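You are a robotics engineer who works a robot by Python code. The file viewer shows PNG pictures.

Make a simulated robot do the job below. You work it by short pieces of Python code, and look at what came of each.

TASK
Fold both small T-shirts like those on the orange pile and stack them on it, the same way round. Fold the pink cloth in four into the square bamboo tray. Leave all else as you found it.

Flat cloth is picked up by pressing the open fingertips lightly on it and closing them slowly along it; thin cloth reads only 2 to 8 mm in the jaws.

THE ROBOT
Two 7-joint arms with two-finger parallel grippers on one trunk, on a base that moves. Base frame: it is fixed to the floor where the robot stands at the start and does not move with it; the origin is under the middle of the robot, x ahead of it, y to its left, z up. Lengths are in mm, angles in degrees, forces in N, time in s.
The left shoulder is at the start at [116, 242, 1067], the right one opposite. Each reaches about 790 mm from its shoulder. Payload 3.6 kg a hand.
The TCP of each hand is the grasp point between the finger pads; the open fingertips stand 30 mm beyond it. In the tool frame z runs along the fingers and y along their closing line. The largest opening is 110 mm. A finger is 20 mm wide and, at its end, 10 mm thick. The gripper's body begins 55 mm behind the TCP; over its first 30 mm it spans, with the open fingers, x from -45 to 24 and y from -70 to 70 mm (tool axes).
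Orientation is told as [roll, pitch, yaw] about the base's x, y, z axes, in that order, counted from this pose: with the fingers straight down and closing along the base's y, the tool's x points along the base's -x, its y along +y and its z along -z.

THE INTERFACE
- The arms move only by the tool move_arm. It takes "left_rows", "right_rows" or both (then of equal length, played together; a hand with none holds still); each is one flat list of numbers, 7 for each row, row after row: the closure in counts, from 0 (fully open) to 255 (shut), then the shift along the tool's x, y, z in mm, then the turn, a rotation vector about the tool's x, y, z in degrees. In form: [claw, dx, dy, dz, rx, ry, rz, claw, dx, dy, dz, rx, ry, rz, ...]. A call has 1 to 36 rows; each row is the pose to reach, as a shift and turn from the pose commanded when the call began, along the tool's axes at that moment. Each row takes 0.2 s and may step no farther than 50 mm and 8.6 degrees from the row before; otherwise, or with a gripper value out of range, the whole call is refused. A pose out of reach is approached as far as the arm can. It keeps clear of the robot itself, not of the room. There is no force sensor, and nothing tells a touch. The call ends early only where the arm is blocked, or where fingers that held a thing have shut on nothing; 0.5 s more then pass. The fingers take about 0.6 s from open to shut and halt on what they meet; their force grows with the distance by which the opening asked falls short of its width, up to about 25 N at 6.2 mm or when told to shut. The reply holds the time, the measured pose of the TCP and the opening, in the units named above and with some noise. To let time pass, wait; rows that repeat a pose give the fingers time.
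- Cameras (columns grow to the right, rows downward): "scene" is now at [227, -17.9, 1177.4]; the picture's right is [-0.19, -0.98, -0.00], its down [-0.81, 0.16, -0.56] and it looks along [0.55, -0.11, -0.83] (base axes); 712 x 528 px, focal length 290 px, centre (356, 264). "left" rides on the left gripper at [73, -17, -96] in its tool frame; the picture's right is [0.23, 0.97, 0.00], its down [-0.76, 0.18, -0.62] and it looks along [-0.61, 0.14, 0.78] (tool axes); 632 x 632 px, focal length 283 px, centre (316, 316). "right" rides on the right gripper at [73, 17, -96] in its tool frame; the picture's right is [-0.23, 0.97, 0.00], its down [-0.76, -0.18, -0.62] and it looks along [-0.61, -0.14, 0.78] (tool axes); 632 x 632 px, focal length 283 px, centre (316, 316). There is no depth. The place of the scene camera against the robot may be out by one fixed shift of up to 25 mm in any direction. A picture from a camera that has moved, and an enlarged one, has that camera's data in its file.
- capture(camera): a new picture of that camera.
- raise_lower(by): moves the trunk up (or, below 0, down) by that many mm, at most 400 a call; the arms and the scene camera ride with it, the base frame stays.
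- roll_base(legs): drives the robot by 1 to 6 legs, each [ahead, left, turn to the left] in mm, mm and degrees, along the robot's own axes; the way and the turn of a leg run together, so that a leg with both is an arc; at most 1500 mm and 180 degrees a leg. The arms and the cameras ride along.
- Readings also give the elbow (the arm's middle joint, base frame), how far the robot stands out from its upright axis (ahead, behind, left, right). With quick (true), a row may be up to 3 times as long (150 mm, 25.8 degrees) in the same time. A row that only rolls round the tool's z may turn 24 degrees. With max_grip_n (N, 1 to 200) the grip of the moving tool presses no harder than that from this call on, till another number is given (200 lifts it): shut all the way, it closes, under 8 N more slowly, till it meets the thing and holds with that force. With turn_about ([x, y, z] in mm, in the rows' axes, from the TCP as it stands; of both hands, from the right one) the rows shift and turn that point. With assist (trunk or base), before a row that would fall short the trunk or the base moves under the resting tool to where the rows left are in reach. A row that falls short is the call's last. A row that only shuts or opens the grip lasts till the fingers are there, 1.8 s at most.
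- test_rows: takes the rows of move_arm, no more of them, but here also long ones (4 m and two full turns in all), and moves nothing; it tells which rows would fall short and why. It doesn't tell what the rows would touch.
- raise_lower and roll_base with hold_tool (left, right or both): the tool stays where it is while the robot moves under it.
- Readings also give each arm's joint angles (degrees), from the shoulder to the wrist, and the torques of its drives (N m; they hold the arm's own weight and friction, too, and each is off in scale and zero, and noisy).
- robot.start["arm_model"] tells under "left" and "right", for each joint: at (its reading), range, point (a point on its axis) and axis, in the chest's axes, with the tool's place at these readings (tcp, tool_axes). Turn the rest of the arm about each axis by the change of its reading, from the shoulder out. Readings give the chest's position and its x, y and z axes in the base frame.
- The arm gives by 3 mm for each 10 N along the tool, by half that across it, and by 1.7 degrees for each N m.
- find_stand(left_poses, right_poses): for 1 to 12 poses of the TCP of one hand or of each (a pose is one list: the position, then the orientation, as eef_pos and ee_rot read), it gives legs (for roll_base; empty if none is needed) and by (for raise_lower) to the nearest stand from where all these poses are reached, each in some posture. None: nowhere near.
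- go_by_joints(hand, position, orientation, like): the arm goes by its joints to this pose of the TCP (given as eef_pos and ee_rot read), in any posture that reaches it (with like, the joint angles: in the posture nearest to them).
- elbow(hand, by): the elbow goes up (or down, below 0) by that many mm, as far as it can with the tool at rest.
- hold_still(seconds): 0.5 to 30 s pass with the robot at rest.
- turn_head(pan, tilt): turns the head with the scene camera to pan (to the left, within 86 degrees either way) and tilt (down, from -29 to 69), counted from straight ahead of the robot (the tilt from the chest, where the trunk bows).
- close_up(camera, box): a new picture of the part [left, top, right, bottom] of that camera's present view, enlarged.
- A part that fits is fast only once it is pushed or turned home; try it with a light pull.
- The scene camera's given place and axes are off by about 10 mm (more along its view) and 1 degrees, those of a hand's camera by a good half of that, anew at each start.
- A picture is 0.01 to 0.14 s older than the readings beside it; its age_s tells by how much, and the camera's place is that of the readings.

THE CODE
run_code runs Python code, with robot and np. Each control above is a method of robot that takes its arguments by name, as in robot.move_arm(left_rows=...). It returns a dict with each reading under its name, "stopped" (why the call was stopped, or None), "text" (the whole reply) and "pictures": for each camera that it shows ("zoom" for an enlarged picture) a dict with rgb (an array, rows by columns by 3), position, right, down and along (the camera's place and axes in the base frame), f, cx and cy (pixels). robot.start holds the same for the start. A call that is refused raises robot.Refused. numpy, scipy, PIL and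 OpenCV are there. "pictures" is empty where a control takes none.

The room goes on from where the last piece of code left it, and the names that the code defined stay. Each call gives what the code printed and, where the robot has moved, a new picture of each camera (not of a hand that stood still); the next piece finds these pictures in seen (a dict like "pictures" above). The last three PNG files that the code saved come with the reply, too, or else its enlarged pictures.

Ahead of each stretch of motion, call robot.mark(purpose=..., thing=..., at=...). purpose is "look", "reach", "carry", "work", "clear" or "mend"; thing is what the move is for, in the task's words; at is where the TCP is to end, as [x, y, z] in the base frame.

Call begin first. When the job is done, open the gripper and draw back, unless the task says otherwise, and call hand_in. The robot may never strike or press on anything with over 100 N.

Request:
begin()

```text
The code runs in /workdir/runs/start0.
clock: 0.0
left_eef_pos: [347.1, -46.5, 1064.0]
left_ee_rot: [0.3, 0.0, 0.2]
left_opening: 109.8
left_joint angles: [147.8, 5.3, -93.0, 104.4, 161.5, -98.6, 125.2]
left_joint torques: [9.78, 3.92, 6.04, -4.28, 0.01, -0.11, 0.02]
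left_elbow: [349.0, 240.8, 1277.0]
right_eef_pos: [311.9, -480.6, 1066.6]
right_ee_rot: [-0.1, 0.2, -0.3]
right_opening: 109.8
right_joint angles: [42.7, 143.5, -28.9, 117.3, 163.8, -94.0, 24.3]
right_joint torques: [2.27, 8.74, 4.82, -4.36, -0.01, 0.0, 0.02]
right_elbow: [28.0, -439.0, 1294.9]
trunk travel left (down, up): [-186.0, 577.0]
robot x, y, heading: [2.1, 0.1, -0.1]
stands out: [420.0, 270.0, 310.0, 550.0]
chest position: [97.0, -0.1, 1072.4]
chest axes: [[0.9632, 0.0001, -0.2686], [0.0, 1.0, 0.0002], [0.2686, -0.0002, 0.9632]]
head pan, tilt: [-10.9, 55.8]
at 0 s; pictures: scene, right, left
```

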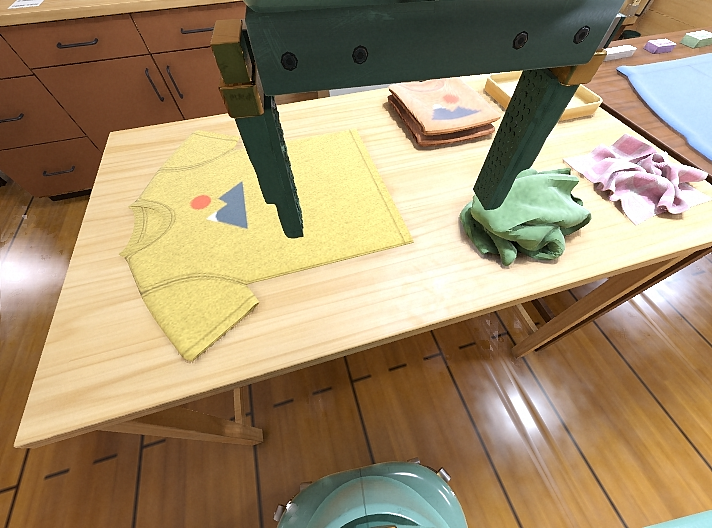

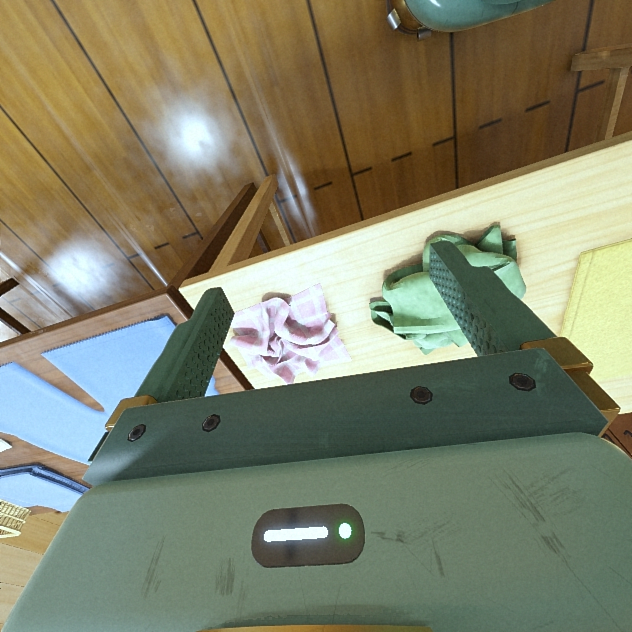

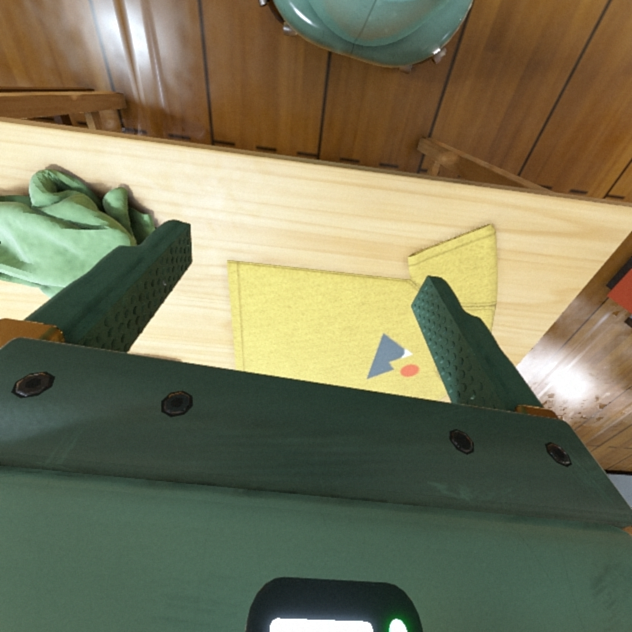

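```python
import json, os
from PIL import Image
S=robot.start
for k,v in S.items():
    if k not in('pictures','text'): print(k, v)
for k,p in S['pictures'].items():
    print(k,{a:(b if a!='rgb' else b.shape) for a,b in p.items()})
def save(p,name):
    Image.fromarray(p['rgb'] if isinstance(p,dict) else p).save(name)
z=robot.close_up(camera='scene',box=[370,55,530,175]); save(z['pictures']['zoom'],'z1.png')
z=robot.close_up(camera='scene',box=[440,110,712,290]); save(z['pictures']['zoom'],'z2.png')
z=robot.close_up(camera='scene',box=[100,100,440,380]); save(z['pictures']['zoom'],'z3.png')
print(z['text'])
```

```text
stopped None
clock 0.0
left_eef_pos [347.1, -46.5, 1064.0]
left_ee_rot [0.3, 0.0, 0.2]
left_opening 109.8
left_joint angles [147.8, 5.3, -93.0, 104.4, 161.5, -98.6, 125.2]
left_joint torques [9.78, 3.92, 6.04, -4.28, 0.01, -0.11, 0.02]
left_elbow [349.0, 240.8, 1277.0]
right_eef_pos [311.9, -480.6, 1066.6]
right_ee_rot [-0.1, 0.2, -0.3]
right_opening 109.8
right_joint angles [42.7, 143.5, -28.9, 117.3, 163.8, -94.0, 24.3]
right_joint torques [2.27, 8.74, 4.82, -4.36, -0.01, 0.0, 0.02]
right_elbow [28.0, -439.0, 1294.9]
trunk travel left (down, up) [-186.0, 577.0]
robot x, y, heading [2.1, 0.1, -0.1]
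stands out [420.0, 270.0, 310.0, 550.0]
chest position [97.0, -0.1, 1072.4]
chest axes [[0.9632, 0.0001, -0.2686], [0.0, 1.0, 0.0002], [0.2686, -0.0002, 0.9632]]
head pan, tilt [-10.9, 55.8]
arm_model {'left': {'at': [147.76, 5.26, -92.99, 104.4, 161.48, -98.57, 125.23], 'range': [[-66.0, 170.0], [-23.0, 147.0], [-147.0, 147.0], [2.0, 144.0], [-164.0, 164.0], [-164.0, 164.0], [-172.0, 172.0]], 'point': [[19.4, 173.9, 0.1], [19.4, 241.9, 0.1], [69.1, 250.5, 79.0], [187.8, 241.6, 264.4], [199.5, 146.1, 273.7], [191.3, -47.0, 242.1], [206.1, -46.7, 189.2]], 'axis': [[-0.0001, -1.0, 0.0002], [-0.8461, 0.0002, 0.5331], [-0.5308, -0.0918, -0.8425], [0.8424, 0.0518, -0.5364], [0.0421, 0.986, 0.1613], [-0.8184, 0.4942, 0.2932], [-0.2696, -0.0057, 0.9629]], 'slides': [False, False, False, False, False, False, False], 'tcp': [242.5, -45.9, 59.2], 'tool_axes': [[-0.963, -0.0035, -0.2697], [-0.0049, 1.0, 0.0045], [0.2696, 0.0057, -0.9629]]}, 'right': {'at': [42.68, 143.47, -28.93, 117.33, 163.82, -94.01, 24.28], 'range': [[-66.0, 170.0], [-23.0, 147.0], [-147.0, 147.0], [2.0, 144.0], [-164.0, 164.0], [-164.0, 164.0], [-172.0, 172.0]], 'point': [[19.4, -173.5, 0.2], [19.4, -241.5, 0.2], [-31.6, -297.2, 55.5], [-126.2, -438.5, 195.6], [-37.4, -465.8, 222.3], [157.5, -479.9, 235.7], [172.0, -480.0, 182.7]], 'axis': [[-0.0001, -1.0, 0.0002], [-0.7348, -0.0001, -0.6783], [-0.5451, -0.5951, 0.5906], [0.0021, 0.7034, 0.7108], [0.995, -0.0721, 0.0684], [0.4719, -0.7917, -0.3879], [0.265, -0.0014, -0.9643]], 'slides': [False, False, False, False, False, False, False], 'tcp': [207.8, -480.1, 52.5], 'tool_axes': [[-0.9642, 0.0048, -0.265], [0.005, 1.0, -0.0001], [0.265, -0.0014, -0.9643]]}}
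scene {'position': array([ 227. ,  -17.9, 1177.4]), 'right': array([-1.885e-01, -9.821e-01, -1.000e-04]), 'down': array([-0.8121,  0.1559, -0.5622]), 'along': array([ 0.5522, -0.1059, -0.827 ]), 'f': 289.5, 'cx': 356.0, 'cy': 264.0, 'age_s': 0.019, 'rgb': (528, 712, 3)}
right {'position': array([ 239.4, -462.5, 1162.2]), 'right': array([ 0.2318,  0.9727, -0.0026]), 'down': array([ 0.7626, -0.18  ,  0.6212]), 'along': array([ 0.6039, -0.1459, -0.7836]), 'f': 283.0, 'cx': 316.0, 'cy': 316.0, 'age_s': 0.049, 'rgb': (632, 632, 3)}
left {'position': array([ 273.8,  -65.6, 1159.4]), 'right': array([-0.2307,  0.973 ,  0.0044]), 'down': array([0.7598, 0.1774, 0.6254]), 'along': array([ 0.6077,  0.1477, -0.7802]), 'f': 283.0, 'cx': 316.0, 'cy': 316.0, 'age_s': 0.042, 'rgb': (632, 632, 3)}
1.89 times; it has an f, cx and cy of its own
at 0 s; pictures: z1.png, z2.png, z3.png
```

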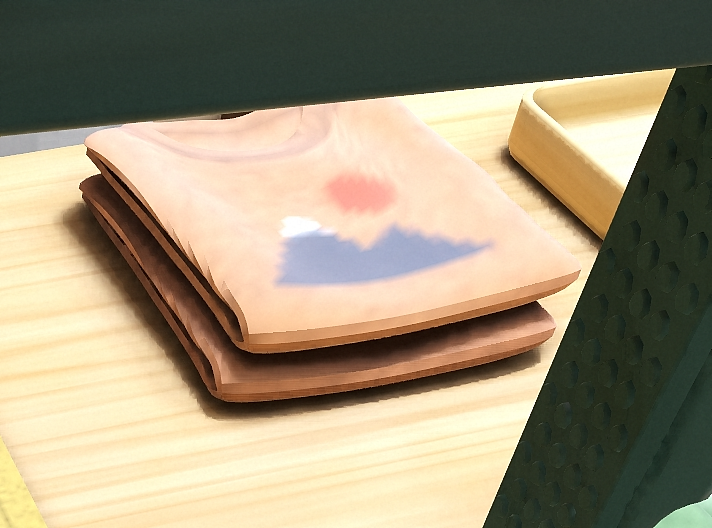

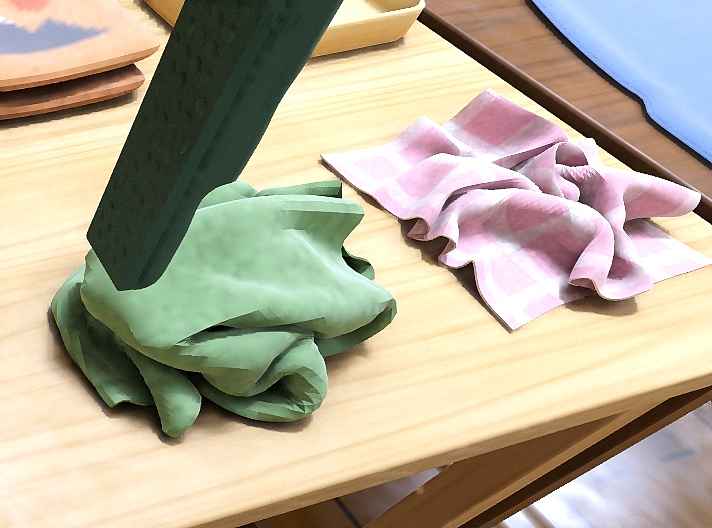

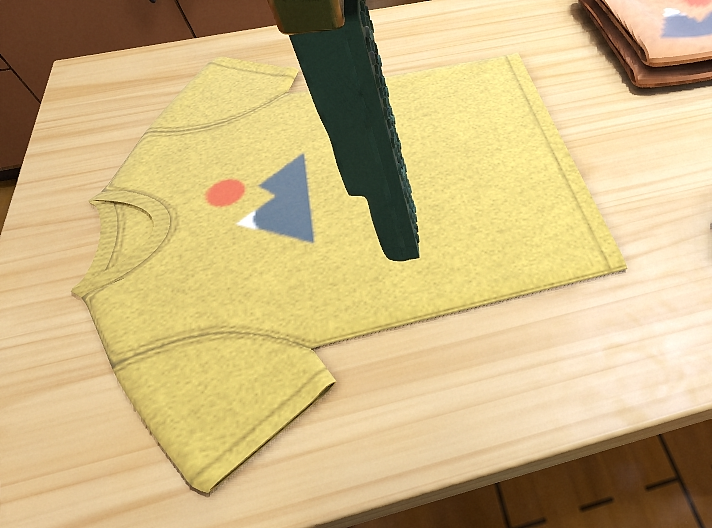

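```python
import cv2
def ray(p,u,v):
    d=np.array(p['along'])+np.array(p['right'])*(u-p['cx'])/p['f']+np.array(p['down'])*(v-p['cy'])/p['f']
    return np.array(p['position'],float), d/np.linalg.norm(d)
def tri(*obs):
    A=np.zeros((3,3));b=np.zeros(3);rs=[]
    for p,u,v in obs:
        o,d=ray(p,u,v);M=np.eye(3)-np.outer(d,d);A+=M;b+=M@o;rs.append((o,M))
    x=np.linalg.solve(A,b)
    return x.round(1),[round(float(np.linalg.norm(M@(x-o))),1) for o,M in rs]
def onz(p,u,v,z):
    o,d=ray(p,u,v);return (o+d*(z-o[2])/d[2])
def proj(p,X):
    X=np.array(X,float)-p['position'];z=X@p['along']
    return np.stack([p['cx']+p['f']*(X@p['right'])/z,p['cy']+p['f']*(X@p['down'])/z],-1)
P=S['pictures']
print(tri((P['scene'],412,242),(P['left'],228,261)))
print(tri((P['scene'],190,361),(P['left'],494,224)))
print(tri((P['scene'],259,301),(P['left'],408,256)))
print(tri((P['scene'],201,202),(P['left'],410,370)))
print(tri((P['scene'],412,242),(P['right'],581,252)))
print(tri((P['left'],228,261),(P['right'],581,252)))
print(tri((P['scene'],636,224),(P['right'],319,284)))
```

```text
(array([ 405.4, -112.7,  935.4]), [0.3, 0.3])
(array([331.1, 119.1, 902.7]), [1.1, 1.1])
(array([377.8,  53.3, 908.9]), [2.1, 2.1])
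(array([522.3, 119.8, 921.2]), [3.2, 3.2])
(array([ 487.5, -158.8,  815.8]), [4.6, 4.6])
(array([ 493.4, -143. ,  793.3]), [3.5, 3.5])
(array([ 442.6, -506.8,  835.5]), [3.6, 3.6])
at 0 s; pictures: none, as the robot has not moved
```

```python
def ortho(p,z,xr=(200,1100),yr=(-800,600),s=1.0,grid=100):
    # image: up = +x, left = +y
    H=int((xr[1]-xr[0])*s);W=int((yr[1]-yr[0])*s)
    xs=xr[1]-(np.arange(H)+.5)/s; ys=yr[1]-(np.arange(W)+.5)/s
    X,Y=np.meshgrid(xs,ys,indexing='ij')
    pts=np.stack([X,Y,np.full_like(X,z)],-1)
    uv=proj(p,pts).astype(np.float32)
    dep=(pts-p['position'])@p['along']
    uv[dep<=1]=-1000
    im=cv2.remap(p['rgb'],uv[...,0]-0.5+0.5,uv[...,1]-0.5+0.5,cv2.INTER_CUBIC)
    im=np.ascontiguousarray(im)
    if grid:
        ov=im.copy()
        for x in range(int(np.ceil(xr[0]/grid))*grid,int(xr[1])+1,grid):
            r=int((xr[1]-x)*s);cv2.line(ov,(0,r),(W,r),(0,0,255),1)
        for y in range(int(np.ceil(yr[0]/grid))*grid,int(yr[1])+1,grid):
            c=int((yr[1]-y)*s);cv2.line(ov,(c,0),(c,H),(0,0,255),1)
        im=cv2.addWeighted(ov,.3,im,.7,0)
        for x in range(int(np.ceil(xr[0]/grid))*grid,int(xr[1])+1,grid):
            r=int((xr[1]-x)*s);cv2.putText(im,str(x),(2,r-2),0,.4,(0,0,255),1,cv2.LINE_AA)
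        for y in range(int(np.ceil(yr[0]/grid))*grid,int(yr[1])+1,grid):
            c=int((yr[1]-y)*s);cv2.putText(im,str(y),(c+2,H-4),0,.4,(0,0,255),1,cv2.LINE_AA)
    return im
for k in P: save(ortho(P[k],800,s=0.8),f'o_{k}.png')
```

```text
at 0 s; pictures: o_scene.png, o_right.png, o_left.png
```

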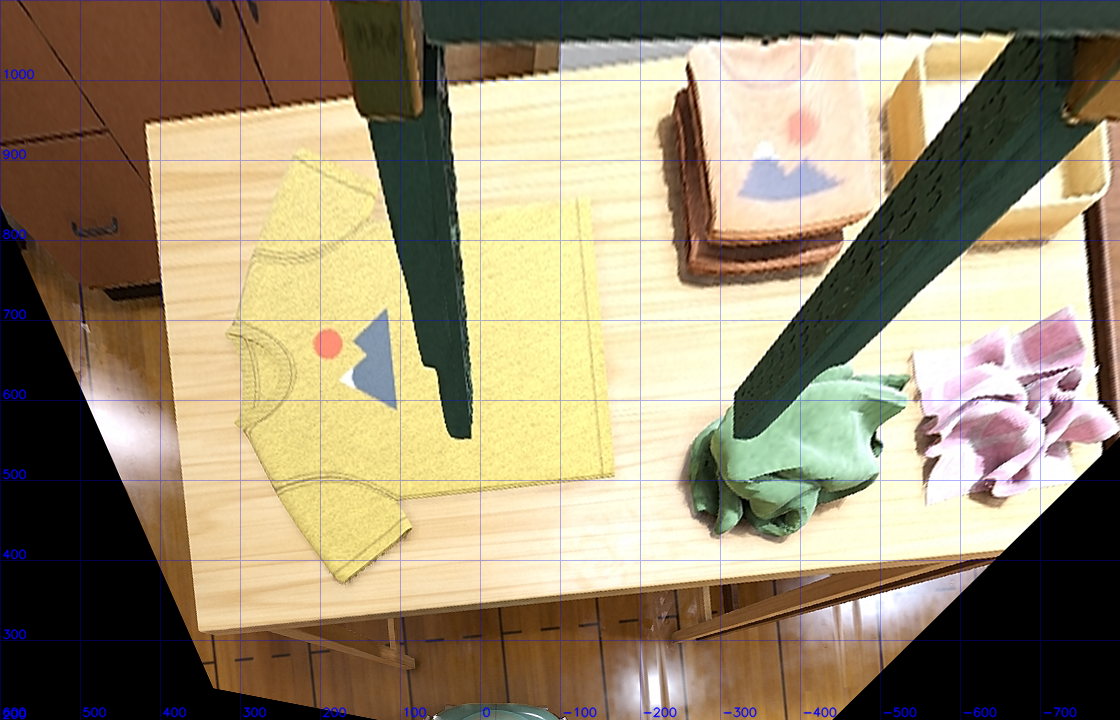

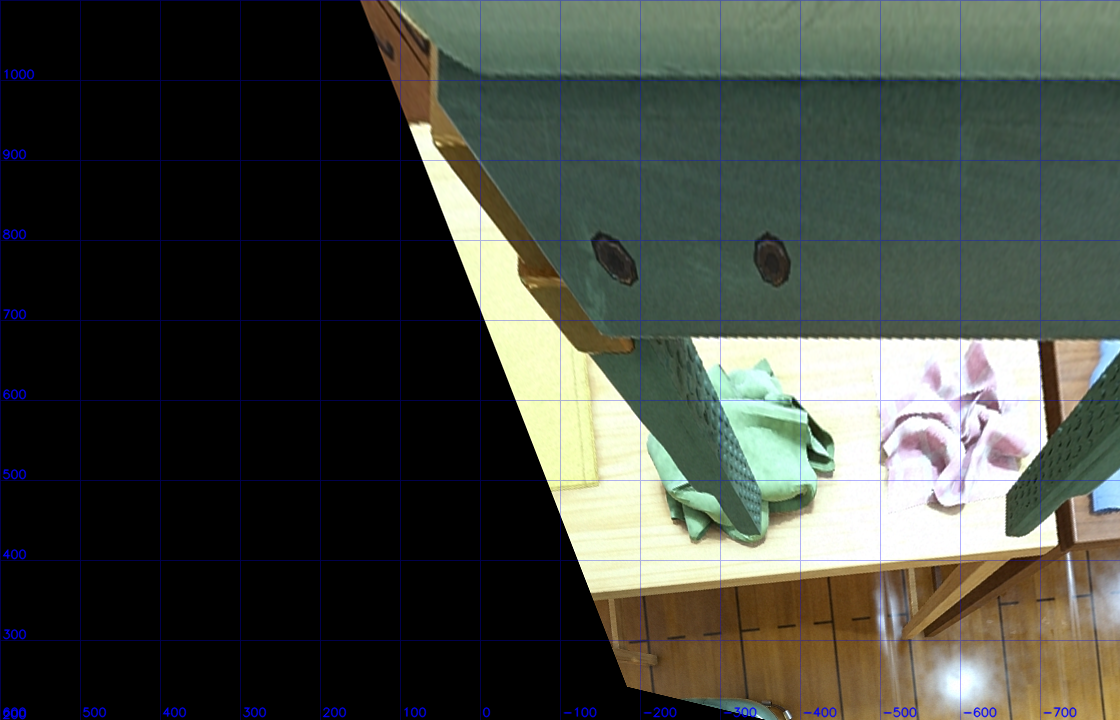

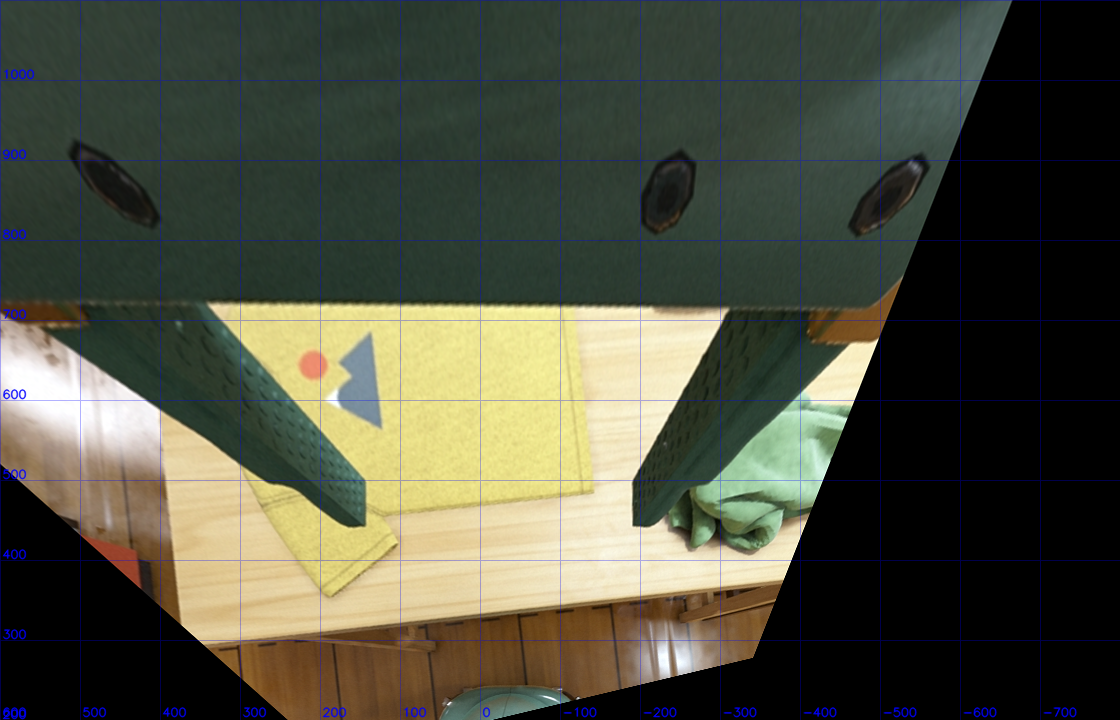

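```python
def zoom(cam,box,name):
    z=robot.close_up(camera=cam,box=[int(b) for b in box])['pictures']['zoom']; save(z,name); return z
zoom('scene',[105,185,225,275],'z1.png')
zoom('scene',[160,275,280,365],'z2.png')
zoom('scene',[380,70,500,160],'z3.png')
```

```text
at 0 s; pictures: z1.png, z2.png, z3.png
```

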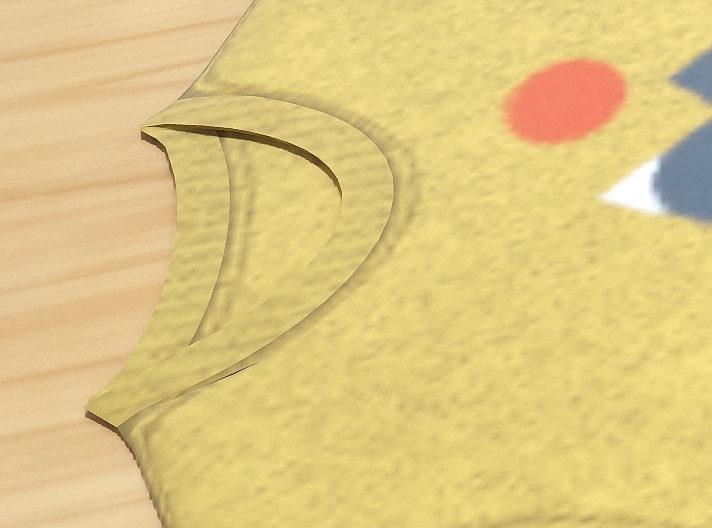

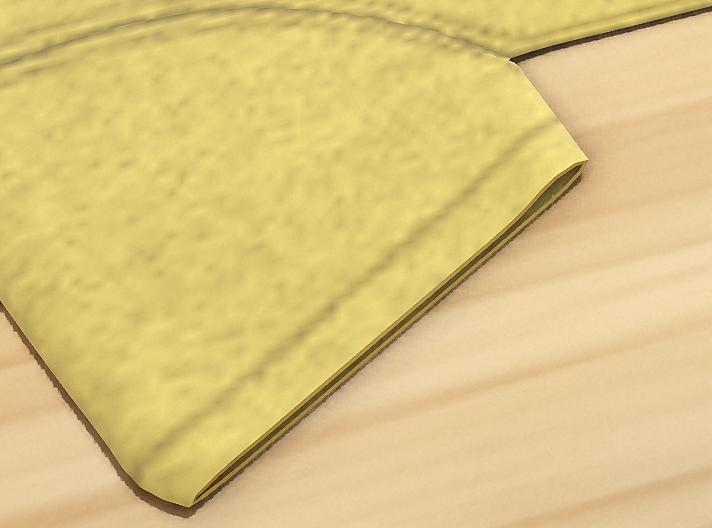

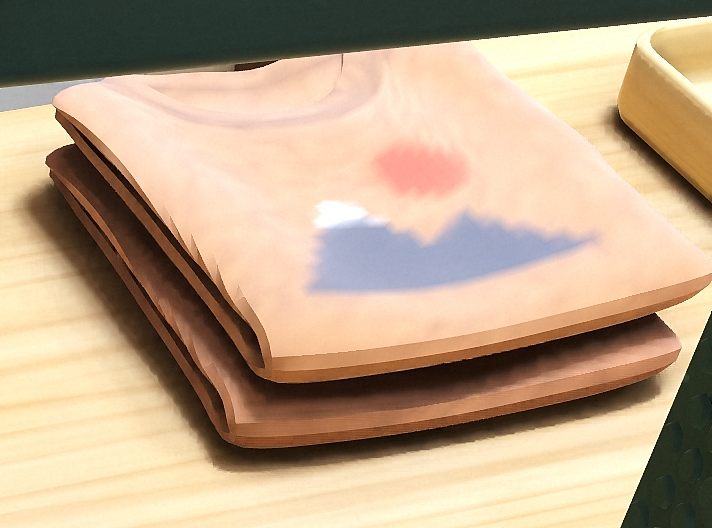

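```python
from scipy.spatial.transform import Rotation as Rot, Slerp
from scipy.optimize import least_squares
R0=np.diag([-1.,1,-1])
def RM(rpy): return Rot.from_euler('xyz',rpy,degrees=True).as_matrix()@R0
def RPY(R): return Rot.from_matrix(R@R0.T).as_euler('xyz',degrees=True)
AM=S['arm_model']
def fk(h,q):
    m=AM[h];R=np.eye(3);t=np.zeros(3);pts=[]
    for a,p,d in zip(m['axis'],m['point'],np.array(q)-m['at']):
        p=np.array(p);pts.append(R@p+t)
        Ri=Rot.from_rotvec(np.array(a)/np.linalg.norm(a)*np.radians(d)).as_matrix()
        t=t+R@(p-Ri@p);R=R@Ri
    return R@np.array(m['tcp'])+t, R@np.array(m['tool_axes']).T, np.array(pts)
def chest(r): return np.array(r['chest position']),np.array(r['chest axes']).T
c,C=chest(S)
for h in('left','right'):
    p,R,pts=fk(h,S[h+'_joint angles']);print(c+C@p,RPY(C@R));print((pts@C.T+c).round())
    print(np.linalg.norm(pts[3]-pts[1]),np.linalg.norm(pts[5]-pts[3]),np.linalg.norm(p-pts[5]))
print(onz(P['scene'],390,462,300),onz(P['left'],380,66,300),tri((P['left'],400,66),(P['right'],455,32)))
for L,Rr in [([750,270,830,0,0,0],[800,-130,830,0,0,0]),([870,220,830,0,-30,0],[830,-110,830,0,-30,0]),([960,-240,880,0,-45,0],[980,-430,880,0,-45,0]),([960,-240,880,0,-20,0],[980,-430,880,0,-20,0]),([960,-240,880,0,0,0],[980,-430,880,0,0,0])]:
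    r=robot.find_stand(left_poses=[L],right_poses=[Rr]);print(r['text'])
```

```text
[ 346.64543475  -45.76618935 1064.53258359] [ 0.34047502 -0.09642104  0.19601053]
[[ 116.  174. 1067.]
 [ 116.  242. 1067.]
 [ 185.  250. 1130.]
 [ 349.  242. 1277.]
 [ 363.  146. 1283.]
 [ 346.  -47. 1254.]
 [ 346.  -47. 1200.]]
313.3897572060947 289.4814313778062 189.9343570807382
[ 311.37721768 -480.34086407 1067.45170258] [-0.12907878  0.14894091 -0.30752989]
[[ 116. -174. 1067.]
 [ 116. -242. 1067.]
 [  81. -297. 1134.]
 [  28. -439. 1295.]
 [ 121. -466. 1297.]
 [ 312. -480. 1257.]
 [ 312. -480. 1202.]]
313.35207109789354 289.4955261235464 189.97991998211688
[ 208.63099983 -100.90622193  300.        ] [199.14976562  70.58752959 300.        ] (array([  108.6,   377.8, -1072.3]), [60.7, 60.7])
legs: [[225.0, 0.0, 0.0]]
by: 100.0
legs: [[225.0, 0.0, 0.0]]
by: 100.0
legs: [[1125.0, -300.0, 0.0]]
by: 0.0
legs: [[1125.0, -150.0, 0.0]]
by: 0.0
legs: [[1125.0, -150.0, 0.0]]
by: 0.0
at 0 s; pictures: scene
```

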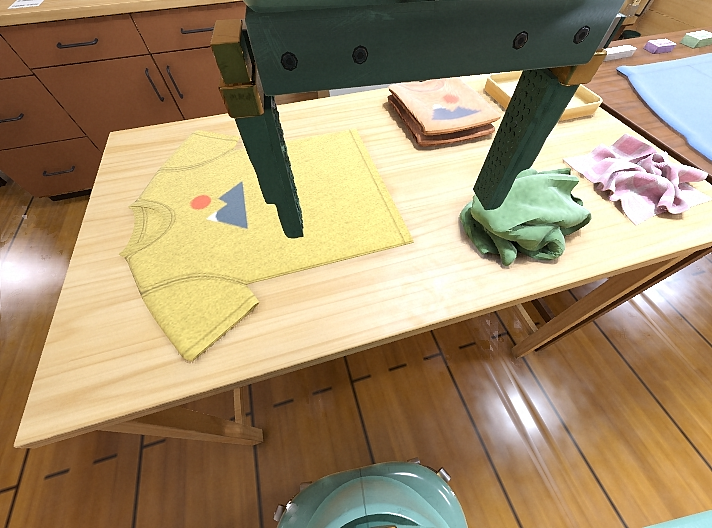

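```python
for x in (600,650,700,750,800,850,900,950,1000):
    o=[]
    for pit in (0,-30,-50):
        r=robot.find_stand(left_poses=[[x,200,830,0,pit,0]]);o.append(r['text'].replace('\n',' '))
    print(x,o)
```

```text
600 ['legs: [] by: -100.0', 'legs: [] by: 0.0', 'legs: [] by: 0.0']
650 ['legs: [[75.0, 0.0, 0.0]] by: 0.0', 'legs: [] by: 0.0', 'legs: [] by: 0.0']
700 ['legs: [[150.0, 0.0, 0.0]] by: 0.0', 'legs: [] by: -100.0', 'legs: [] by: 0.0']
750 ['legs: [[150.0, 0.0, 0.0]] by: 0.0', 'legs: [[75.0, 0.0, 0.0]] by: 0.0', 'legs: [] by: -100.0']
800 ['legs: [[150.0, 0.0, 0.0], [0.0, 0.0, -15.0]] by: 0.0', 'legs: [[150.0, 0.0, 0.0]] by: 0.0', 'legs: [[75.0, 0.0, 0.0]] by: 0.0']
850 ['legs: [[150.0, 0.0, 0.0], [0.0, 0.0, -30.0]] by: 0.0', 'legs: [[150.0, 0.0, 0.0], [0.0, 0.0, -15.0]] by: 0.0', 'legs: [[150.0, 0.0, 0.0]] by: 0.0']
900 ['legs: [[225.0, 0.0, 0.0], [0.0, 0.0, -60.0]] by: 100.0', 'legs: [[150.0, 0.0, 0.0], [0.0, 0.0, -15.0]] by: 0.0', 'legs: [[150.0, 0.0, 0.0], [0.0, 0.0, -15.0]] by: 0.0']
950 ['legs: [[225.0, 0.0, 0.0], [0.0, 0.0, -60.0]] by: 100.0', 'legs: [[150.0, 0.0, 0.0], [0.0, 0.0, -30.0]] by: 0.0', 'legs: [[75.0, 0.0, 0.0], [0.0, 0.0, -30.0]] by: -100.0']
1000 ['legs: [[1125.0, 0.0, 0.0]] by: 0.0', 'legs: [[225.0, 0.0, 0.0], [0.0, 0.0, -60.0]] by: 100.0', 'legs: [[150.0, 0.0, 0.0], [0.0, 0.0, -30.0]] by: 0.0']
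at 0 s; pictures: scene
```

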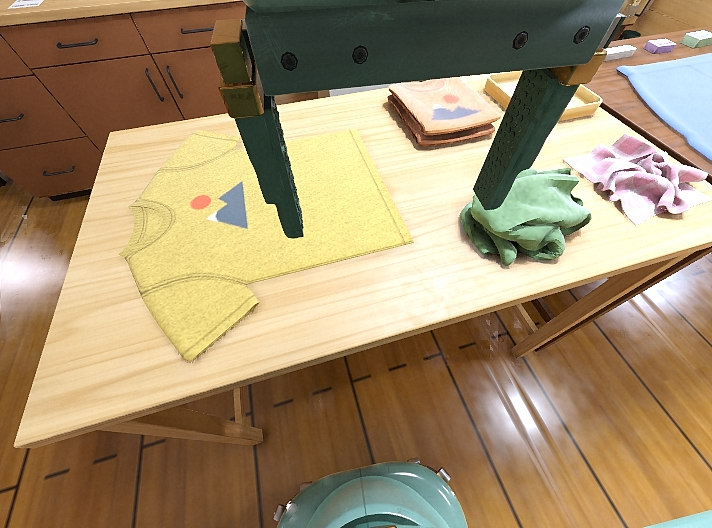

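```python
from scipy.interpolate import PchipInterpolator
H2=('left','right')
last=S
cmd={h:[np.array(S[h+'_eef_pos'],float),RM(S[h+'_ee_rot']),0.] for h in H2}
def claw(mm): return float(np.clip(255*(1-mm/110.),0,255))
def sync(r,hands=H2):
    for h in hands:
        cmd[h][0]=np.array(r[h+'_eef_pos'],float);cmd[h][1]=RM(r[h+'_ee_rot'])
def asR(o): 
    o=np.array(o,float); return o if o.shape==(3,3) else RM(o)
def torows(h,poses):
    pc,Rc,_=cmd[h];out=[]
    for p,R,c in poses:
        out+= [float(round(c))]+list(map(float,Rc.T@(np.array(p)-pc)))+list(map(float,Rot.from_matrix(Rc.T@R).as_rotvec(degrees=True)))
    return out
def curve(h,wps):
    # wps: list of (pos,ori,claw); returns function of u in [0,len(wps)]
    ps=[cmd[h][0]];Rs=[cmd[h][1]];cs=[cmd[h][2]]
    for p,o,c in wps:
        ps.append(ps[-1] if p is None else np.array(p,float));Rs.append(Rs[-1] if o is None else asR(o));cs.append(cs[-1] if c is None else c)
    return np.array(ps),Rs,np.array(cs,float)
def plan(L=None,R=None,v=40,w=7.5,ease=True,smooth=True,nmin=1):
    W={h:x for h,x in(('left',L),('right',R)) if x is not None}
    cv={h:curve(h,x) for h,x in W.items()}
    n=len(next(iter(W.values())));assert all(len(x)==n for x in W.values())
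    dur=np.zeros(n)
    for ps,Rs,cs in cv.values():
        for i in range(n):
            a=np.degrees(Rot.from_matrix(Rs[i].T@Rs[i+1]).magnitude())
            dur[i]=max(dur[i],np.linalg.norm(ps[i+1]-ps[i])/v,a/w,0.3)
    T=np.r_[0,np.cumsum(dur)]
    N=max(nmin,int(np.ceil(T[-1]+(1 if ease and T[-1]>2 else 0))))
    while True:
        k=np.arange(1,N+1)
        sp=np.ones(N)
        if ease and N>3: sp[0]=sp[-1]=.5
        t=np.minimum(np.cumsum(sp)/sp.sum()*T[-1],T[-1])
        out={};ok=True
        for h,(ps,Rs,cs) in cv.items():
            if smooth and n>1: pp=PchipInterpolator(T,ps)(t)
            else: pp=np.stack([np.interp(t,T,ps[:,j]) for j in range(3)],1)
            RR=Slerp(T,Rot.from_matrix(Rs))(t).as_matrix();cc=np.interp(t,T,cs)
            out[h]=list(zip(pp,RR,cc))
            q=[cmd[h]]+out[h]
            for a,b in zip(q,q[1:]):
                if np.linalg.norm(a[0]-b[0])>49 or np.degrees(Rot.from_matrix(a[1].T@b[1]).magnitude())>8.3: ok=False
        if ok: return out
        N+=1
def brief(r):
    s='t=%.1f '%r['clock']
    for h in H2:
        s+='| %s %s %s open %s err %s'%(h,r[h+'_eef_pos'],r[h+'_ee_rot'],r[h+'_opening'],(np.array(r[h+'_eef_pos'])-cmd[h][0]).round(1))
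    print(s, '| STOP: %s'%r['stopped'] if r['stopped'] else '')
def test(pl):
    kw={}
    for h,ps in pl.items():
        if len(ps)>36: ps=[ps[int(round(i))] for i in np.linspace(0,len(ps)-1,36)]
        kw[h+'_rows']=torows(h,ps)
    r=robot.test_rows(**kw);print(r['text']);return r
def run(pl,**kw):
    global last
    n=len(next(iter(pl.values())))
    nch=int(np.ceil(n/36));sz=int(np.ceil(n/nch))
    for i in range(0,n,sz):
        a={h+'_rows':torows(h,ps[i:i+sz]) for h,ps in pl.items()}
        r=robot.move_arm(**a,**kw);last=r
        for h,ps in pl.items():
            p,R,c=ps[i:i+sz][-1];cmd[h]=[np.array(p,float),R,c]
        brief(r)
        if r['stopped']:
            print(r['text']);sync(r,pl.keys());break
    return r
for x in (600,650,680,700,720,750):
  for pit in (0,-25):
    print(x,pit,end=': ')
    Ro=Rot.from_euler('y',pit,degrees=True).as_matrix()
    test(plan(L=[([x,270,830],Ro@RM([0,0,-84]),None)],R=[([x,-130,830],Ro@RM([0,0,96]),None)]))
```

```text
600 0: right hand would fall short: row 13, 14 (row 13: joint 1, 2 at its end (1 is at the shoulder); short by 35.0 mm and 6.0 degrees; another posture of the arm reaches the last pose; with assist the robot looks for a place from which the rows are in reach)
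600 -25: right hand would fall short: row 15 (row 15: joint 1, 2 at its end (1 is at the shoulder); short by 18.0 mm and 3.0 degrees; another posture of the arm reaches the last pose; with assist the robot looks for a place from which the rows are in reach)
650 0: right hand would fall short: row 13, 14, 15 (row 13: joint 1, 2 at its end (1 is at the shoulder); short by 30.0 mm and 5.0 degrees; another posture of the arm reaches the last pose; with assist the robot looks for a place from which the rows are in reach)
650 -25: right hand would fall short: row 14, 15 (row 14: joint 1, 2 at its end (1 is at the shoulder); short by 29.0 mm and 5.0 degrees; another posture of the arm reaches the last pose; with assist the robot looks for a place from which the rows are in reach)
680 0: right hand would fall short: row 13, 14, 15, 16 (row 13: joint 1, 2 at its end (1 is at the shoulder); short by 18.0 mm and 3.0 degrees; another posture of the arm reaches the last pose; with assist the robot looks for a place from which the rows are in reach)
680 -25: right hand would fall short: row 14, 15, 16 (row 14: joint 1, 2 at its end (1 is at the shoulder); short by 12.0 mm and 2.0 degrees; another posture of the arm reaches the last pose; with assist the robot looks for a place from which the rows are in reach)
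700 0: right hand would fall short: row 13, 14, 15, 16 (row 13: joint 1, 2 at its end (1 is at the shoulder); short by 30.0 mm and 5.0 degrees; another posture of the arm reaches the last pose; with assist the robot looks for a place from which the rows are in reach)
700 -25: right hand would fall short: row 14, 15, 16 (row 14: joint 1, 2 at its end (1 is at the shoulder); short by 25.0 mm and 4.0 degrees; another posture of the arm reaches the last pose; with assist the robot looks for a place from which the rows are in reach)
720 0: left hand would fall short: row 16 (row 16: the arm is stretched; short by 4.0 mm and 1.0 degrees; the last pose is in reach with the trunk moved by -150.0 mm; with assist the robot looks for a place from which the rows are in reach)
right hand would fall short: row 12, 13, 14, 15, 16 (row 12: joint 1, 2 at its end (1 is at the shoulder); short by 5.0 mm and 1.0 degrees; the last pose is in reach with the trunk moved by -150.0 mm; with assist the robot looks for a place from which the rows are in reach)
720 -25: right hand would fall short: row 14, 15, 16 (row 14: joint 1, 2 at its end (1 is at the shoulder); short by 39.0 mm and 6.0 degrees; another posture of the arm reaches the last pose; with assist the robot looks for a place from which the rows are in reach)
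750 0: left hand would fall short: row 16, 17 (row 16: the arm is stretched; short by 25.0 mm and 4.0 degrees; the last pose is in reach with the trunk moved by -100.0 mm; with assist the robot looks for a place from which the rows are in reach)
right hand would fall short: row 13, 14, 15, 16, 17 (row 13: joint 1, 2 at its end (1 is at the shoulder); short by 34.0 mm and 5.0 degrees; the last pose is in reach with the trunk moved by -100.0 mm; with assist the robot looks for a place from which the rows are in reach)
750 -25: right hand would fall short: row 14, 15, 16, 17 (row 14: joint 1, 2 at its end (1 is at the shoulder); short by 27.0 mm and 4.0 degrees; another posture of the arm reaches the last pose; with assist the robot looks for a place from which the rows are in reach)
at 0 s; pictures: scene
```

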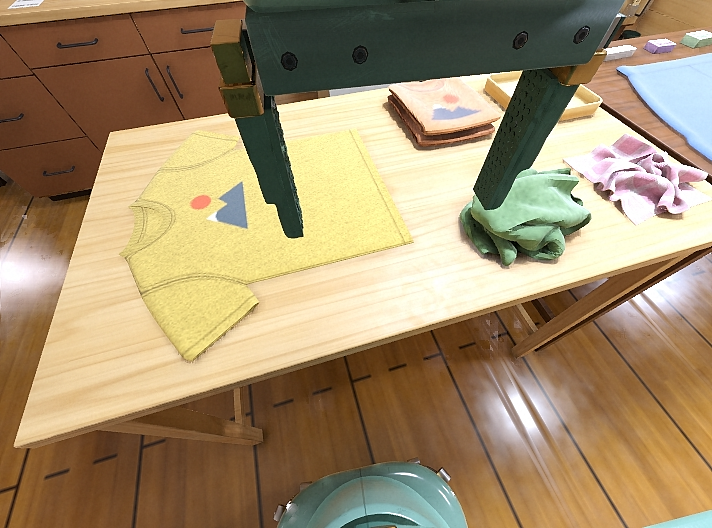

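```python
def ik(h,p,R,q0,ch=None,wq=0.002,elb=None):
    c,C=ch if ch is not None else chest(last)
    pl=C.T@(np.array(p,float)-c);Rl=C.T@asR(R);rg=np.array(AM[h]['range'])
    q0=np.clip(np.array(q0,float),rg[:,0]+.5,rg[:,1]-.5)
    def f(q):
        pp,RR,pts=fk(h,q)
        return np.r_[pp-pl,200*Rot.from_matrix(Rl.T@RR).as_rotvec(),wq*(q-q0)]
    s=least_squares(f,q0,bounds=(rg[:,0],rg[:,1]),max_nfev=60)
    q=s.x;e=np.linalg.norm(s.fun[:6]);mar=np.minimum(q-rg[:,0],rg[:,1]-q).min()
    return q,e,mar,(C@fk(h,q)[2][3]+c)
def ikall(h,p,R,n=30,ch=None):
    rg=np.array(AM[h]['range']);rs=np.random.RandomState(0);out=[]
    for i in range(n):
        q,e,m,el=ik(h,p,R,rs.uniform(rg[:,0],rg[:,1]),ch)
        if e<1 and m>3: out.append((q,m,el))
    out.sort(key=lambda a:-a[1]);return out
np.set_printoptions(suppress=True,linewidth=160)
for h,p,o in(('right',[565,-130,900],[0,0,96]),('left',[515,275,900],[0,0,-84])):
    print(h)
    for q,m,el in ikall(h,p,o,50): print(q.round(),round(m),el.round())
```

```text
right
[ 113.   29.  -96.   91. -117.  105.  112.] 47 [ 400. -368. 1101.]
[ 106.   29.  -86.   91.  128. -115.    4.] 36 [ 402. -369. 1071.]
[ 105.   29.  -85.   91. -129.  116.  107.] 35 [ 402. -368. 1067.]
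[  96.   28.  -72.   91.  128. -130.   12.] 34 [ 403. -361. 1028.]
[  96.   28.  -72.   91.  128. -130.   12.] 34 [ 403. -361. 1028.]
[ 117.   28. -103.   91.  131. -100.   -5.] 33 [ 399. -365. 1120.]
[ 125.   26. -114.   91.  -98.   90.  116.] 33 [ 395. -355. 1155.]
[  94.   27.  -69.   91.  129. -133.   14.] 31 [ 402. -359. 1019.]
[ 100.   29.  -78.   91. -137.  123.  102.] 27 [ 403. -366. 1046.]
[ 130.   24. -122.   91.  -90.   83.  117.] 25 [ 391. -344. 1177.]
[  90.   26.  -64.   91.  130. -140.   18.] 24 [ 402. -353. 1004.]
[  89.   25.  -62.   91.  131. -143.   19.] 21 [ 401. -350.  997.]
[  89.   25.  -63.   91. -161.  142.   88.] 3 [ 401. -351.  999.]
left
[ 105.   56.  -85.  108. -128.  116.  109.] 36 [ 315.  483. 1067.]
[ 119.   55. -103.  108.  129. -103.   -0.] 35 [ 313.  482. 1108.]
[ 104.   56.  -83.  108.  130. -117.    7.] 34 [ 316.  483. 1064.]
[ 127.   54. -113.  108. -109.   97.  117.] 34 [ 312.  477. 1131.]
[  91.   54.  -67.  108.  132. -130.   15.] 32 [ 318.  477. 1026.]
[ 128.   53. -115.  108. -108.   95.  118.] 32 [ 312.  476. 1136.]
[  88.   53.  -63.  108.  133. -133.   17.] 31 [ 319.  475. 1018.]
[  83.   51.  -56.  108.  135. -140.   21.] 24 [ 320.  470. 1000.]
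[  90.   54.  -66.  108. -143.  131.  100.] 21 [ 318.  477. 1024.]
[  77.   48.  -48.  108.  140. -151.   29.] 13 [322. 460. 979.]
[-34. 136.  40. 108. 134. -76. -17.] 11 [ 311.  447. 1202.]
[  76.   47.  -46.  108.  142. -155.   32.] 9 [323. 457. 972.]
at 0 s; pictures: none, as the robot has not moved
```

```python
q,e,m,el=ik('right',[560,-125,960],[0,0,96],[112,29,-94,91,128,-108,0]);print(q.round(),e,m,el)
q0=np.array(last['right_joint angles']);c,C=chest(last)
for t in np.linspace(0,1,9):
    p,R,pts=fk('right',q0+(q-q0)*t);print((c+C@p).round(),(C@R[:,2]).round(2),(c+C@pts[3]).round())
qR=q
pl=plan(L=[([505,280,930],[0,0,-84],claw(60))]);test(pl)
```

```text
[ 119.   28.  -94.   90.  139. -113.    2.] 0.0001444988872077168 25.226069652919904 [ 397.08930139 -363.51632099 1131.86333443]
[ 311. -480. 1067.] [-0. -0. -1.] [  28. -439. 1295.]
[ 324. -494. 1024.] [ 0.06  0.19 -0.98] [  25. -495. 1228.]
[ 354. -484.  978.] [ 0.08  0.35 -0.93] [  50. -534. 1159.]
[ 398. -451.  940.] [ 0.05  0.46 -0.89] [  99. -553. 1100.]
[ 446. -397.  917.] [-0.01  0.51 -0.86] [ 165. -551. 1060.]
[ 490. -329.  911.] [-0.09  0.49 -0.87] [ 239. -529. 1044.]
[ 524. -257.  919.] [-0.13  0.39 -0.91] [ 309. -488. 1054.]
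[ 546. -187.  936.] [-0.11  0.22 -0.97] [ 364. -432. 1086.]
[ 560. -125.  960.] [-0. -0. -1.] [ 397. -364. 1132.]
every row is in reach
at 0 s; pictures: scene
```

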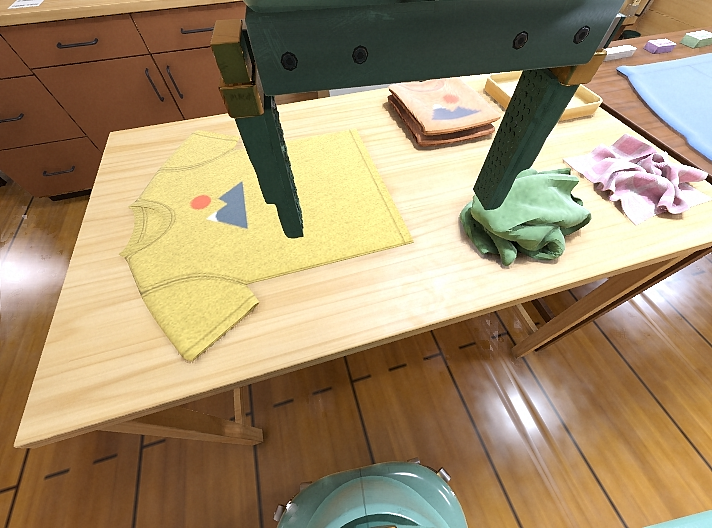

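```python
robot.mark(purpose='reach',thing='yellow T-shirt',at=[505,280,930])
r=run(pl);print(r['left_joint angles'],r['chest position'])
A1=r['pictures']
zp=zoom('scene',[375,50,535,170],'z1.png')
zt=zoom('scene',[465,40,625,160],'z2.png')
```

```text
t=3.5 | left [504.9, 280.6, 930.1] [-0.1, 0.0, -84.2] open 58.9 err [-0.1  0.6  0.1]| right [311.8, -480.1, 1066.5] [-0.1, 0.3, -0.3] open 109.8 err [-0.1  0.5 -0.1] 
[102.1, 56.8, -75.7, 109.5, 136.9, -126.5, 13.2] [96.8, 0.1, 1072.6]
at 4 s; pictures: scene, left, z1.png, z2.png
```

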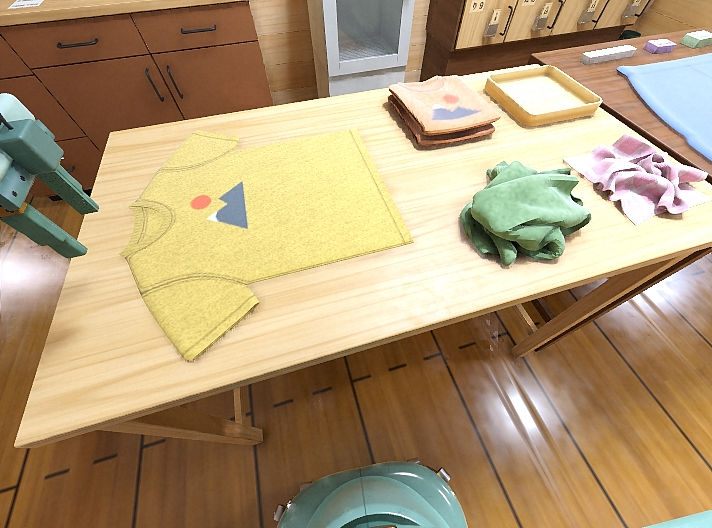

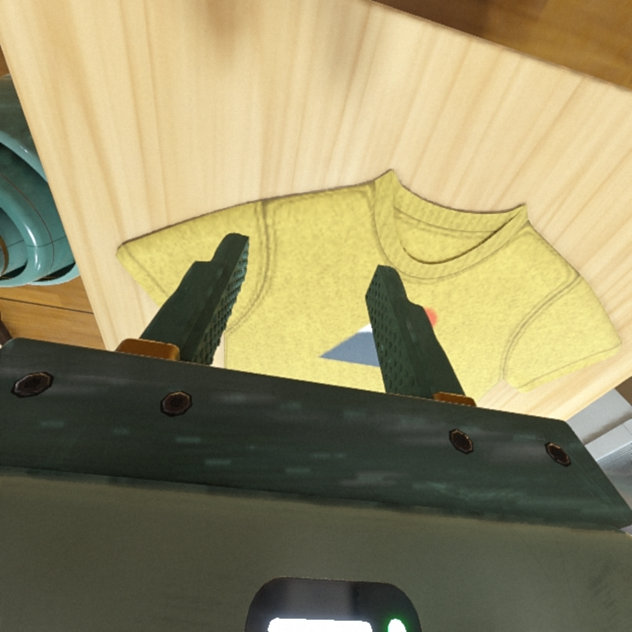

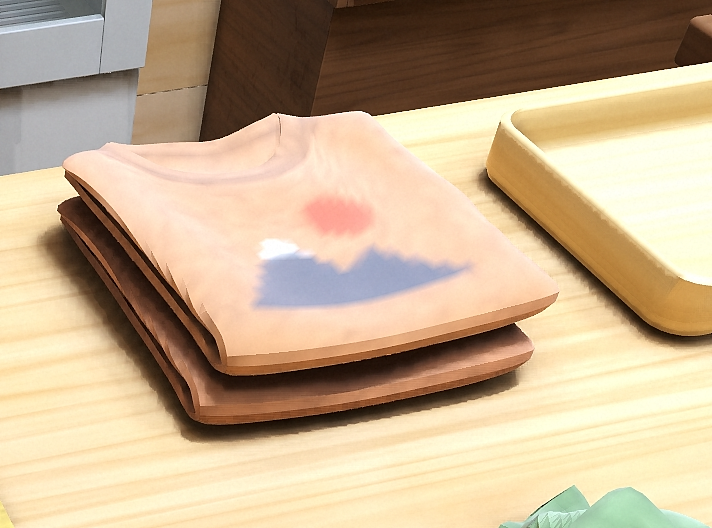

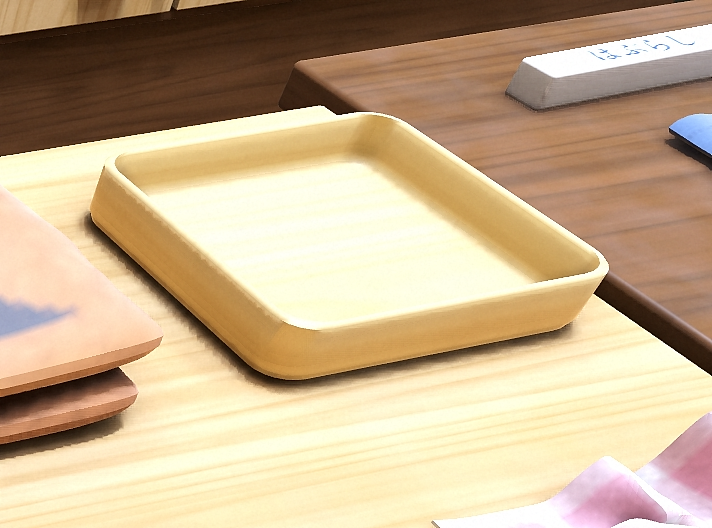

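```python
robot.mark(purpose='reach',thing='yellow T-shirt',at=[555,-130,985])
r=robot.go_by_joints(hand='right',position=[555,-130,985],orientation=[0,0,96],like=[112,29,-92,91,130,-110,2]);last=r
sync(r,['right']);brief(r);print(r['right_joint angles'],r['chest position'])
def cap(*cams):
    return {c:robot.capture(camera=c)['pictures'][c] for c in (cams or ('scene','left','right'))}
A2=cap()
```

```text
t=7.6 | left [505.1, 280.7, 930.0] [-0.1, 0.0, -84.2] open 58.9 err [0.1 0.7 0. ]| right [555.5, -129.8, 984.5] [-0.1, -0.3, 96.2] open 109.8 err [0. 0. 0.] 
[120.5, 29.2, -91.7, 90.3, 142.4, -117.1, 4.6] [97.2, 0.2, 1072.4]
at 8 s; pictures: scene, right
```

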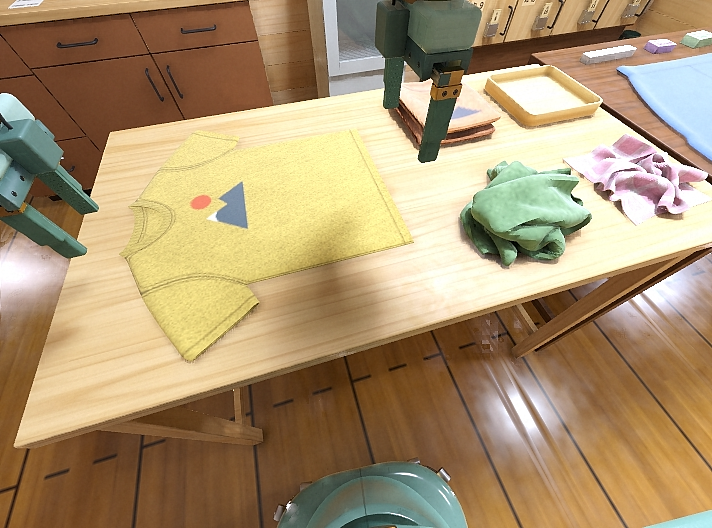

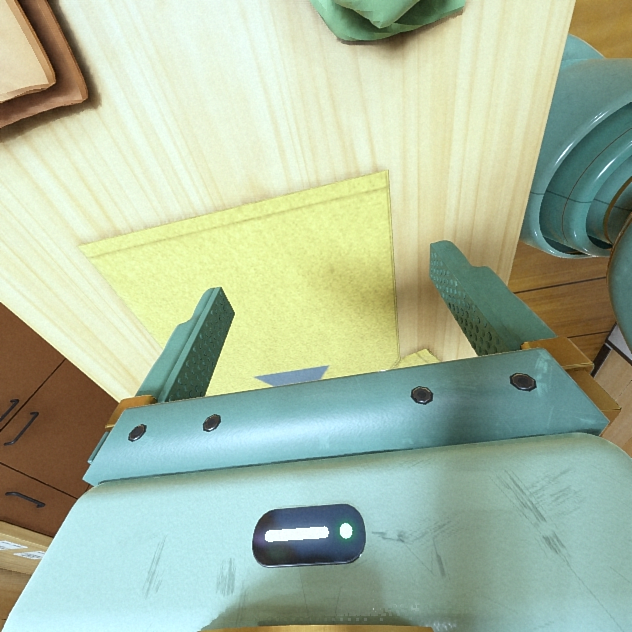

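```python
CAL={c:np.zeros(6) for c in('scene','left','right')}
def fix(p,cam,cal=None):
    d=CAL[cam] if cal is None else cal[cam]
    M=np.stack([p['right'],p['down'],p['along']],1).astype(float)
    M2=M@Rot.from_rotvec(np.radians(d[3:])).as_matrix()
    q=dict(p);q['position']=np.array(p['position'])+M@d[:3];q['right'],q['down'],q['along']=M2.T
    return q
Sc=(A1['scene'],'scene');L0=(P['left'],'left');Rr0=(P['right'],'right');L1=(A2['left'],'left');R1=(A2['right'],'right')
OBS=[ # points on the table plane
 [(Sc,412.5,242.5),(L0,228,261),(Rr0,581,252),(R1,388,170)],
 [(Sc,356,129),(R1,79,245)],
 [(Sc,192,360),(L0,494,224),(L1,116,251)],
 [(Sc,119.8,254),(L1,391,169)],
 [(Sc,129,206.5),(L1,525,203)],
 [(Sc,247.5,228.5),(L0,384,333),(L1,318,357),(R1,328,366)],
 [(Sc,243,181),(L0,367,378),(R1,254,376)],
 [(Sc,194,132),(L1,621,348)],
 [(Sc,240,141),(L1,522,390)],
 [(Sc,259,302),(L0,408,256),(R1,427,348)],
 [(Sc,636,224),(Rr0,319,284)],
]
# fingertips seen by the head camera: centre of the tip face
def tips(r,h):
    p=np.array(r[h+'_eef_pos']);R=RM(r[h+'_ee_rot']);o=r[h+'_opening']/2+5
    return [p+R@[0,s*o,30] for s in(1,-1)]
print(tips(last,'right'),proj(A2['scene'],tips(last,'right')),proj(A2['scene'],tips(last,'left')))
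print(proj(A2['left'],tips(last,'left')),proj(A2['right'],tips(last,'right')))
def ba(OBS,KN=[],z0=800):
    def un(x): return {'scene':x[0:6],'left':x[6:12],'right':x[12:18]},x[18],x[19:].reshape(-1,2)
    x0=np.r_[np.zeros(18),z0,np.array([onz(o[0][0][0],o[0][1],o[0][2],z0)[:2] for o in OBS]).ravel()]
    def f(x):
        cal,z,pts=un(x);res=[]
        for o,pt in zip(OBS,pts):
            for (p,c),u,v in o: res+=list(proj(fix(p,c,cal),[pt[0],pt[1],z])-[u,v])
        for (p,c),u,v,X,w in KN: res+=list(w*(proj(fix(p,c,cal),X)-[u,v]))
        return np.r_[res,cal['scene']/[16,16,18,1,1,1],cal['left']/[4,4,6,.6,.6,.6],cal['right']/[4,4,6,.6,.6,.6]]
    s=least_squares(f,x0,loss='soft_l1');cal,z,pts=un(s.x)
    cov=np.linalg.inv(s.jac.T@s.jac)
    print('z',z.round(1),'+-',np.sqrt(cov[18,18]).round(1),{k:v.round(2) for k,v in cal.items()});print(s.fun[:-18].round(1));print(pts.round())
    return cal,z,pts
cal,z,pts=ba(OBS)
za=zoom('scene',[370,80,470,170],'z1.png');zb=zoom('scene',[20,180,130,270],'z2.png')
```

```text
Traceback (most recent call last):
  File "code12", line 9, in <module>
    Sc=(A1['scene'],'scene');L0=(P['left'],'left');Rr0=(P['right'],'right');L1=(A2['left'],'left');R1=(A2['right'],'right')
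        ~~^^^^^^^^^
KeyError: 'scene'
at 8 s; pictures: none, as the robot has not moved
```

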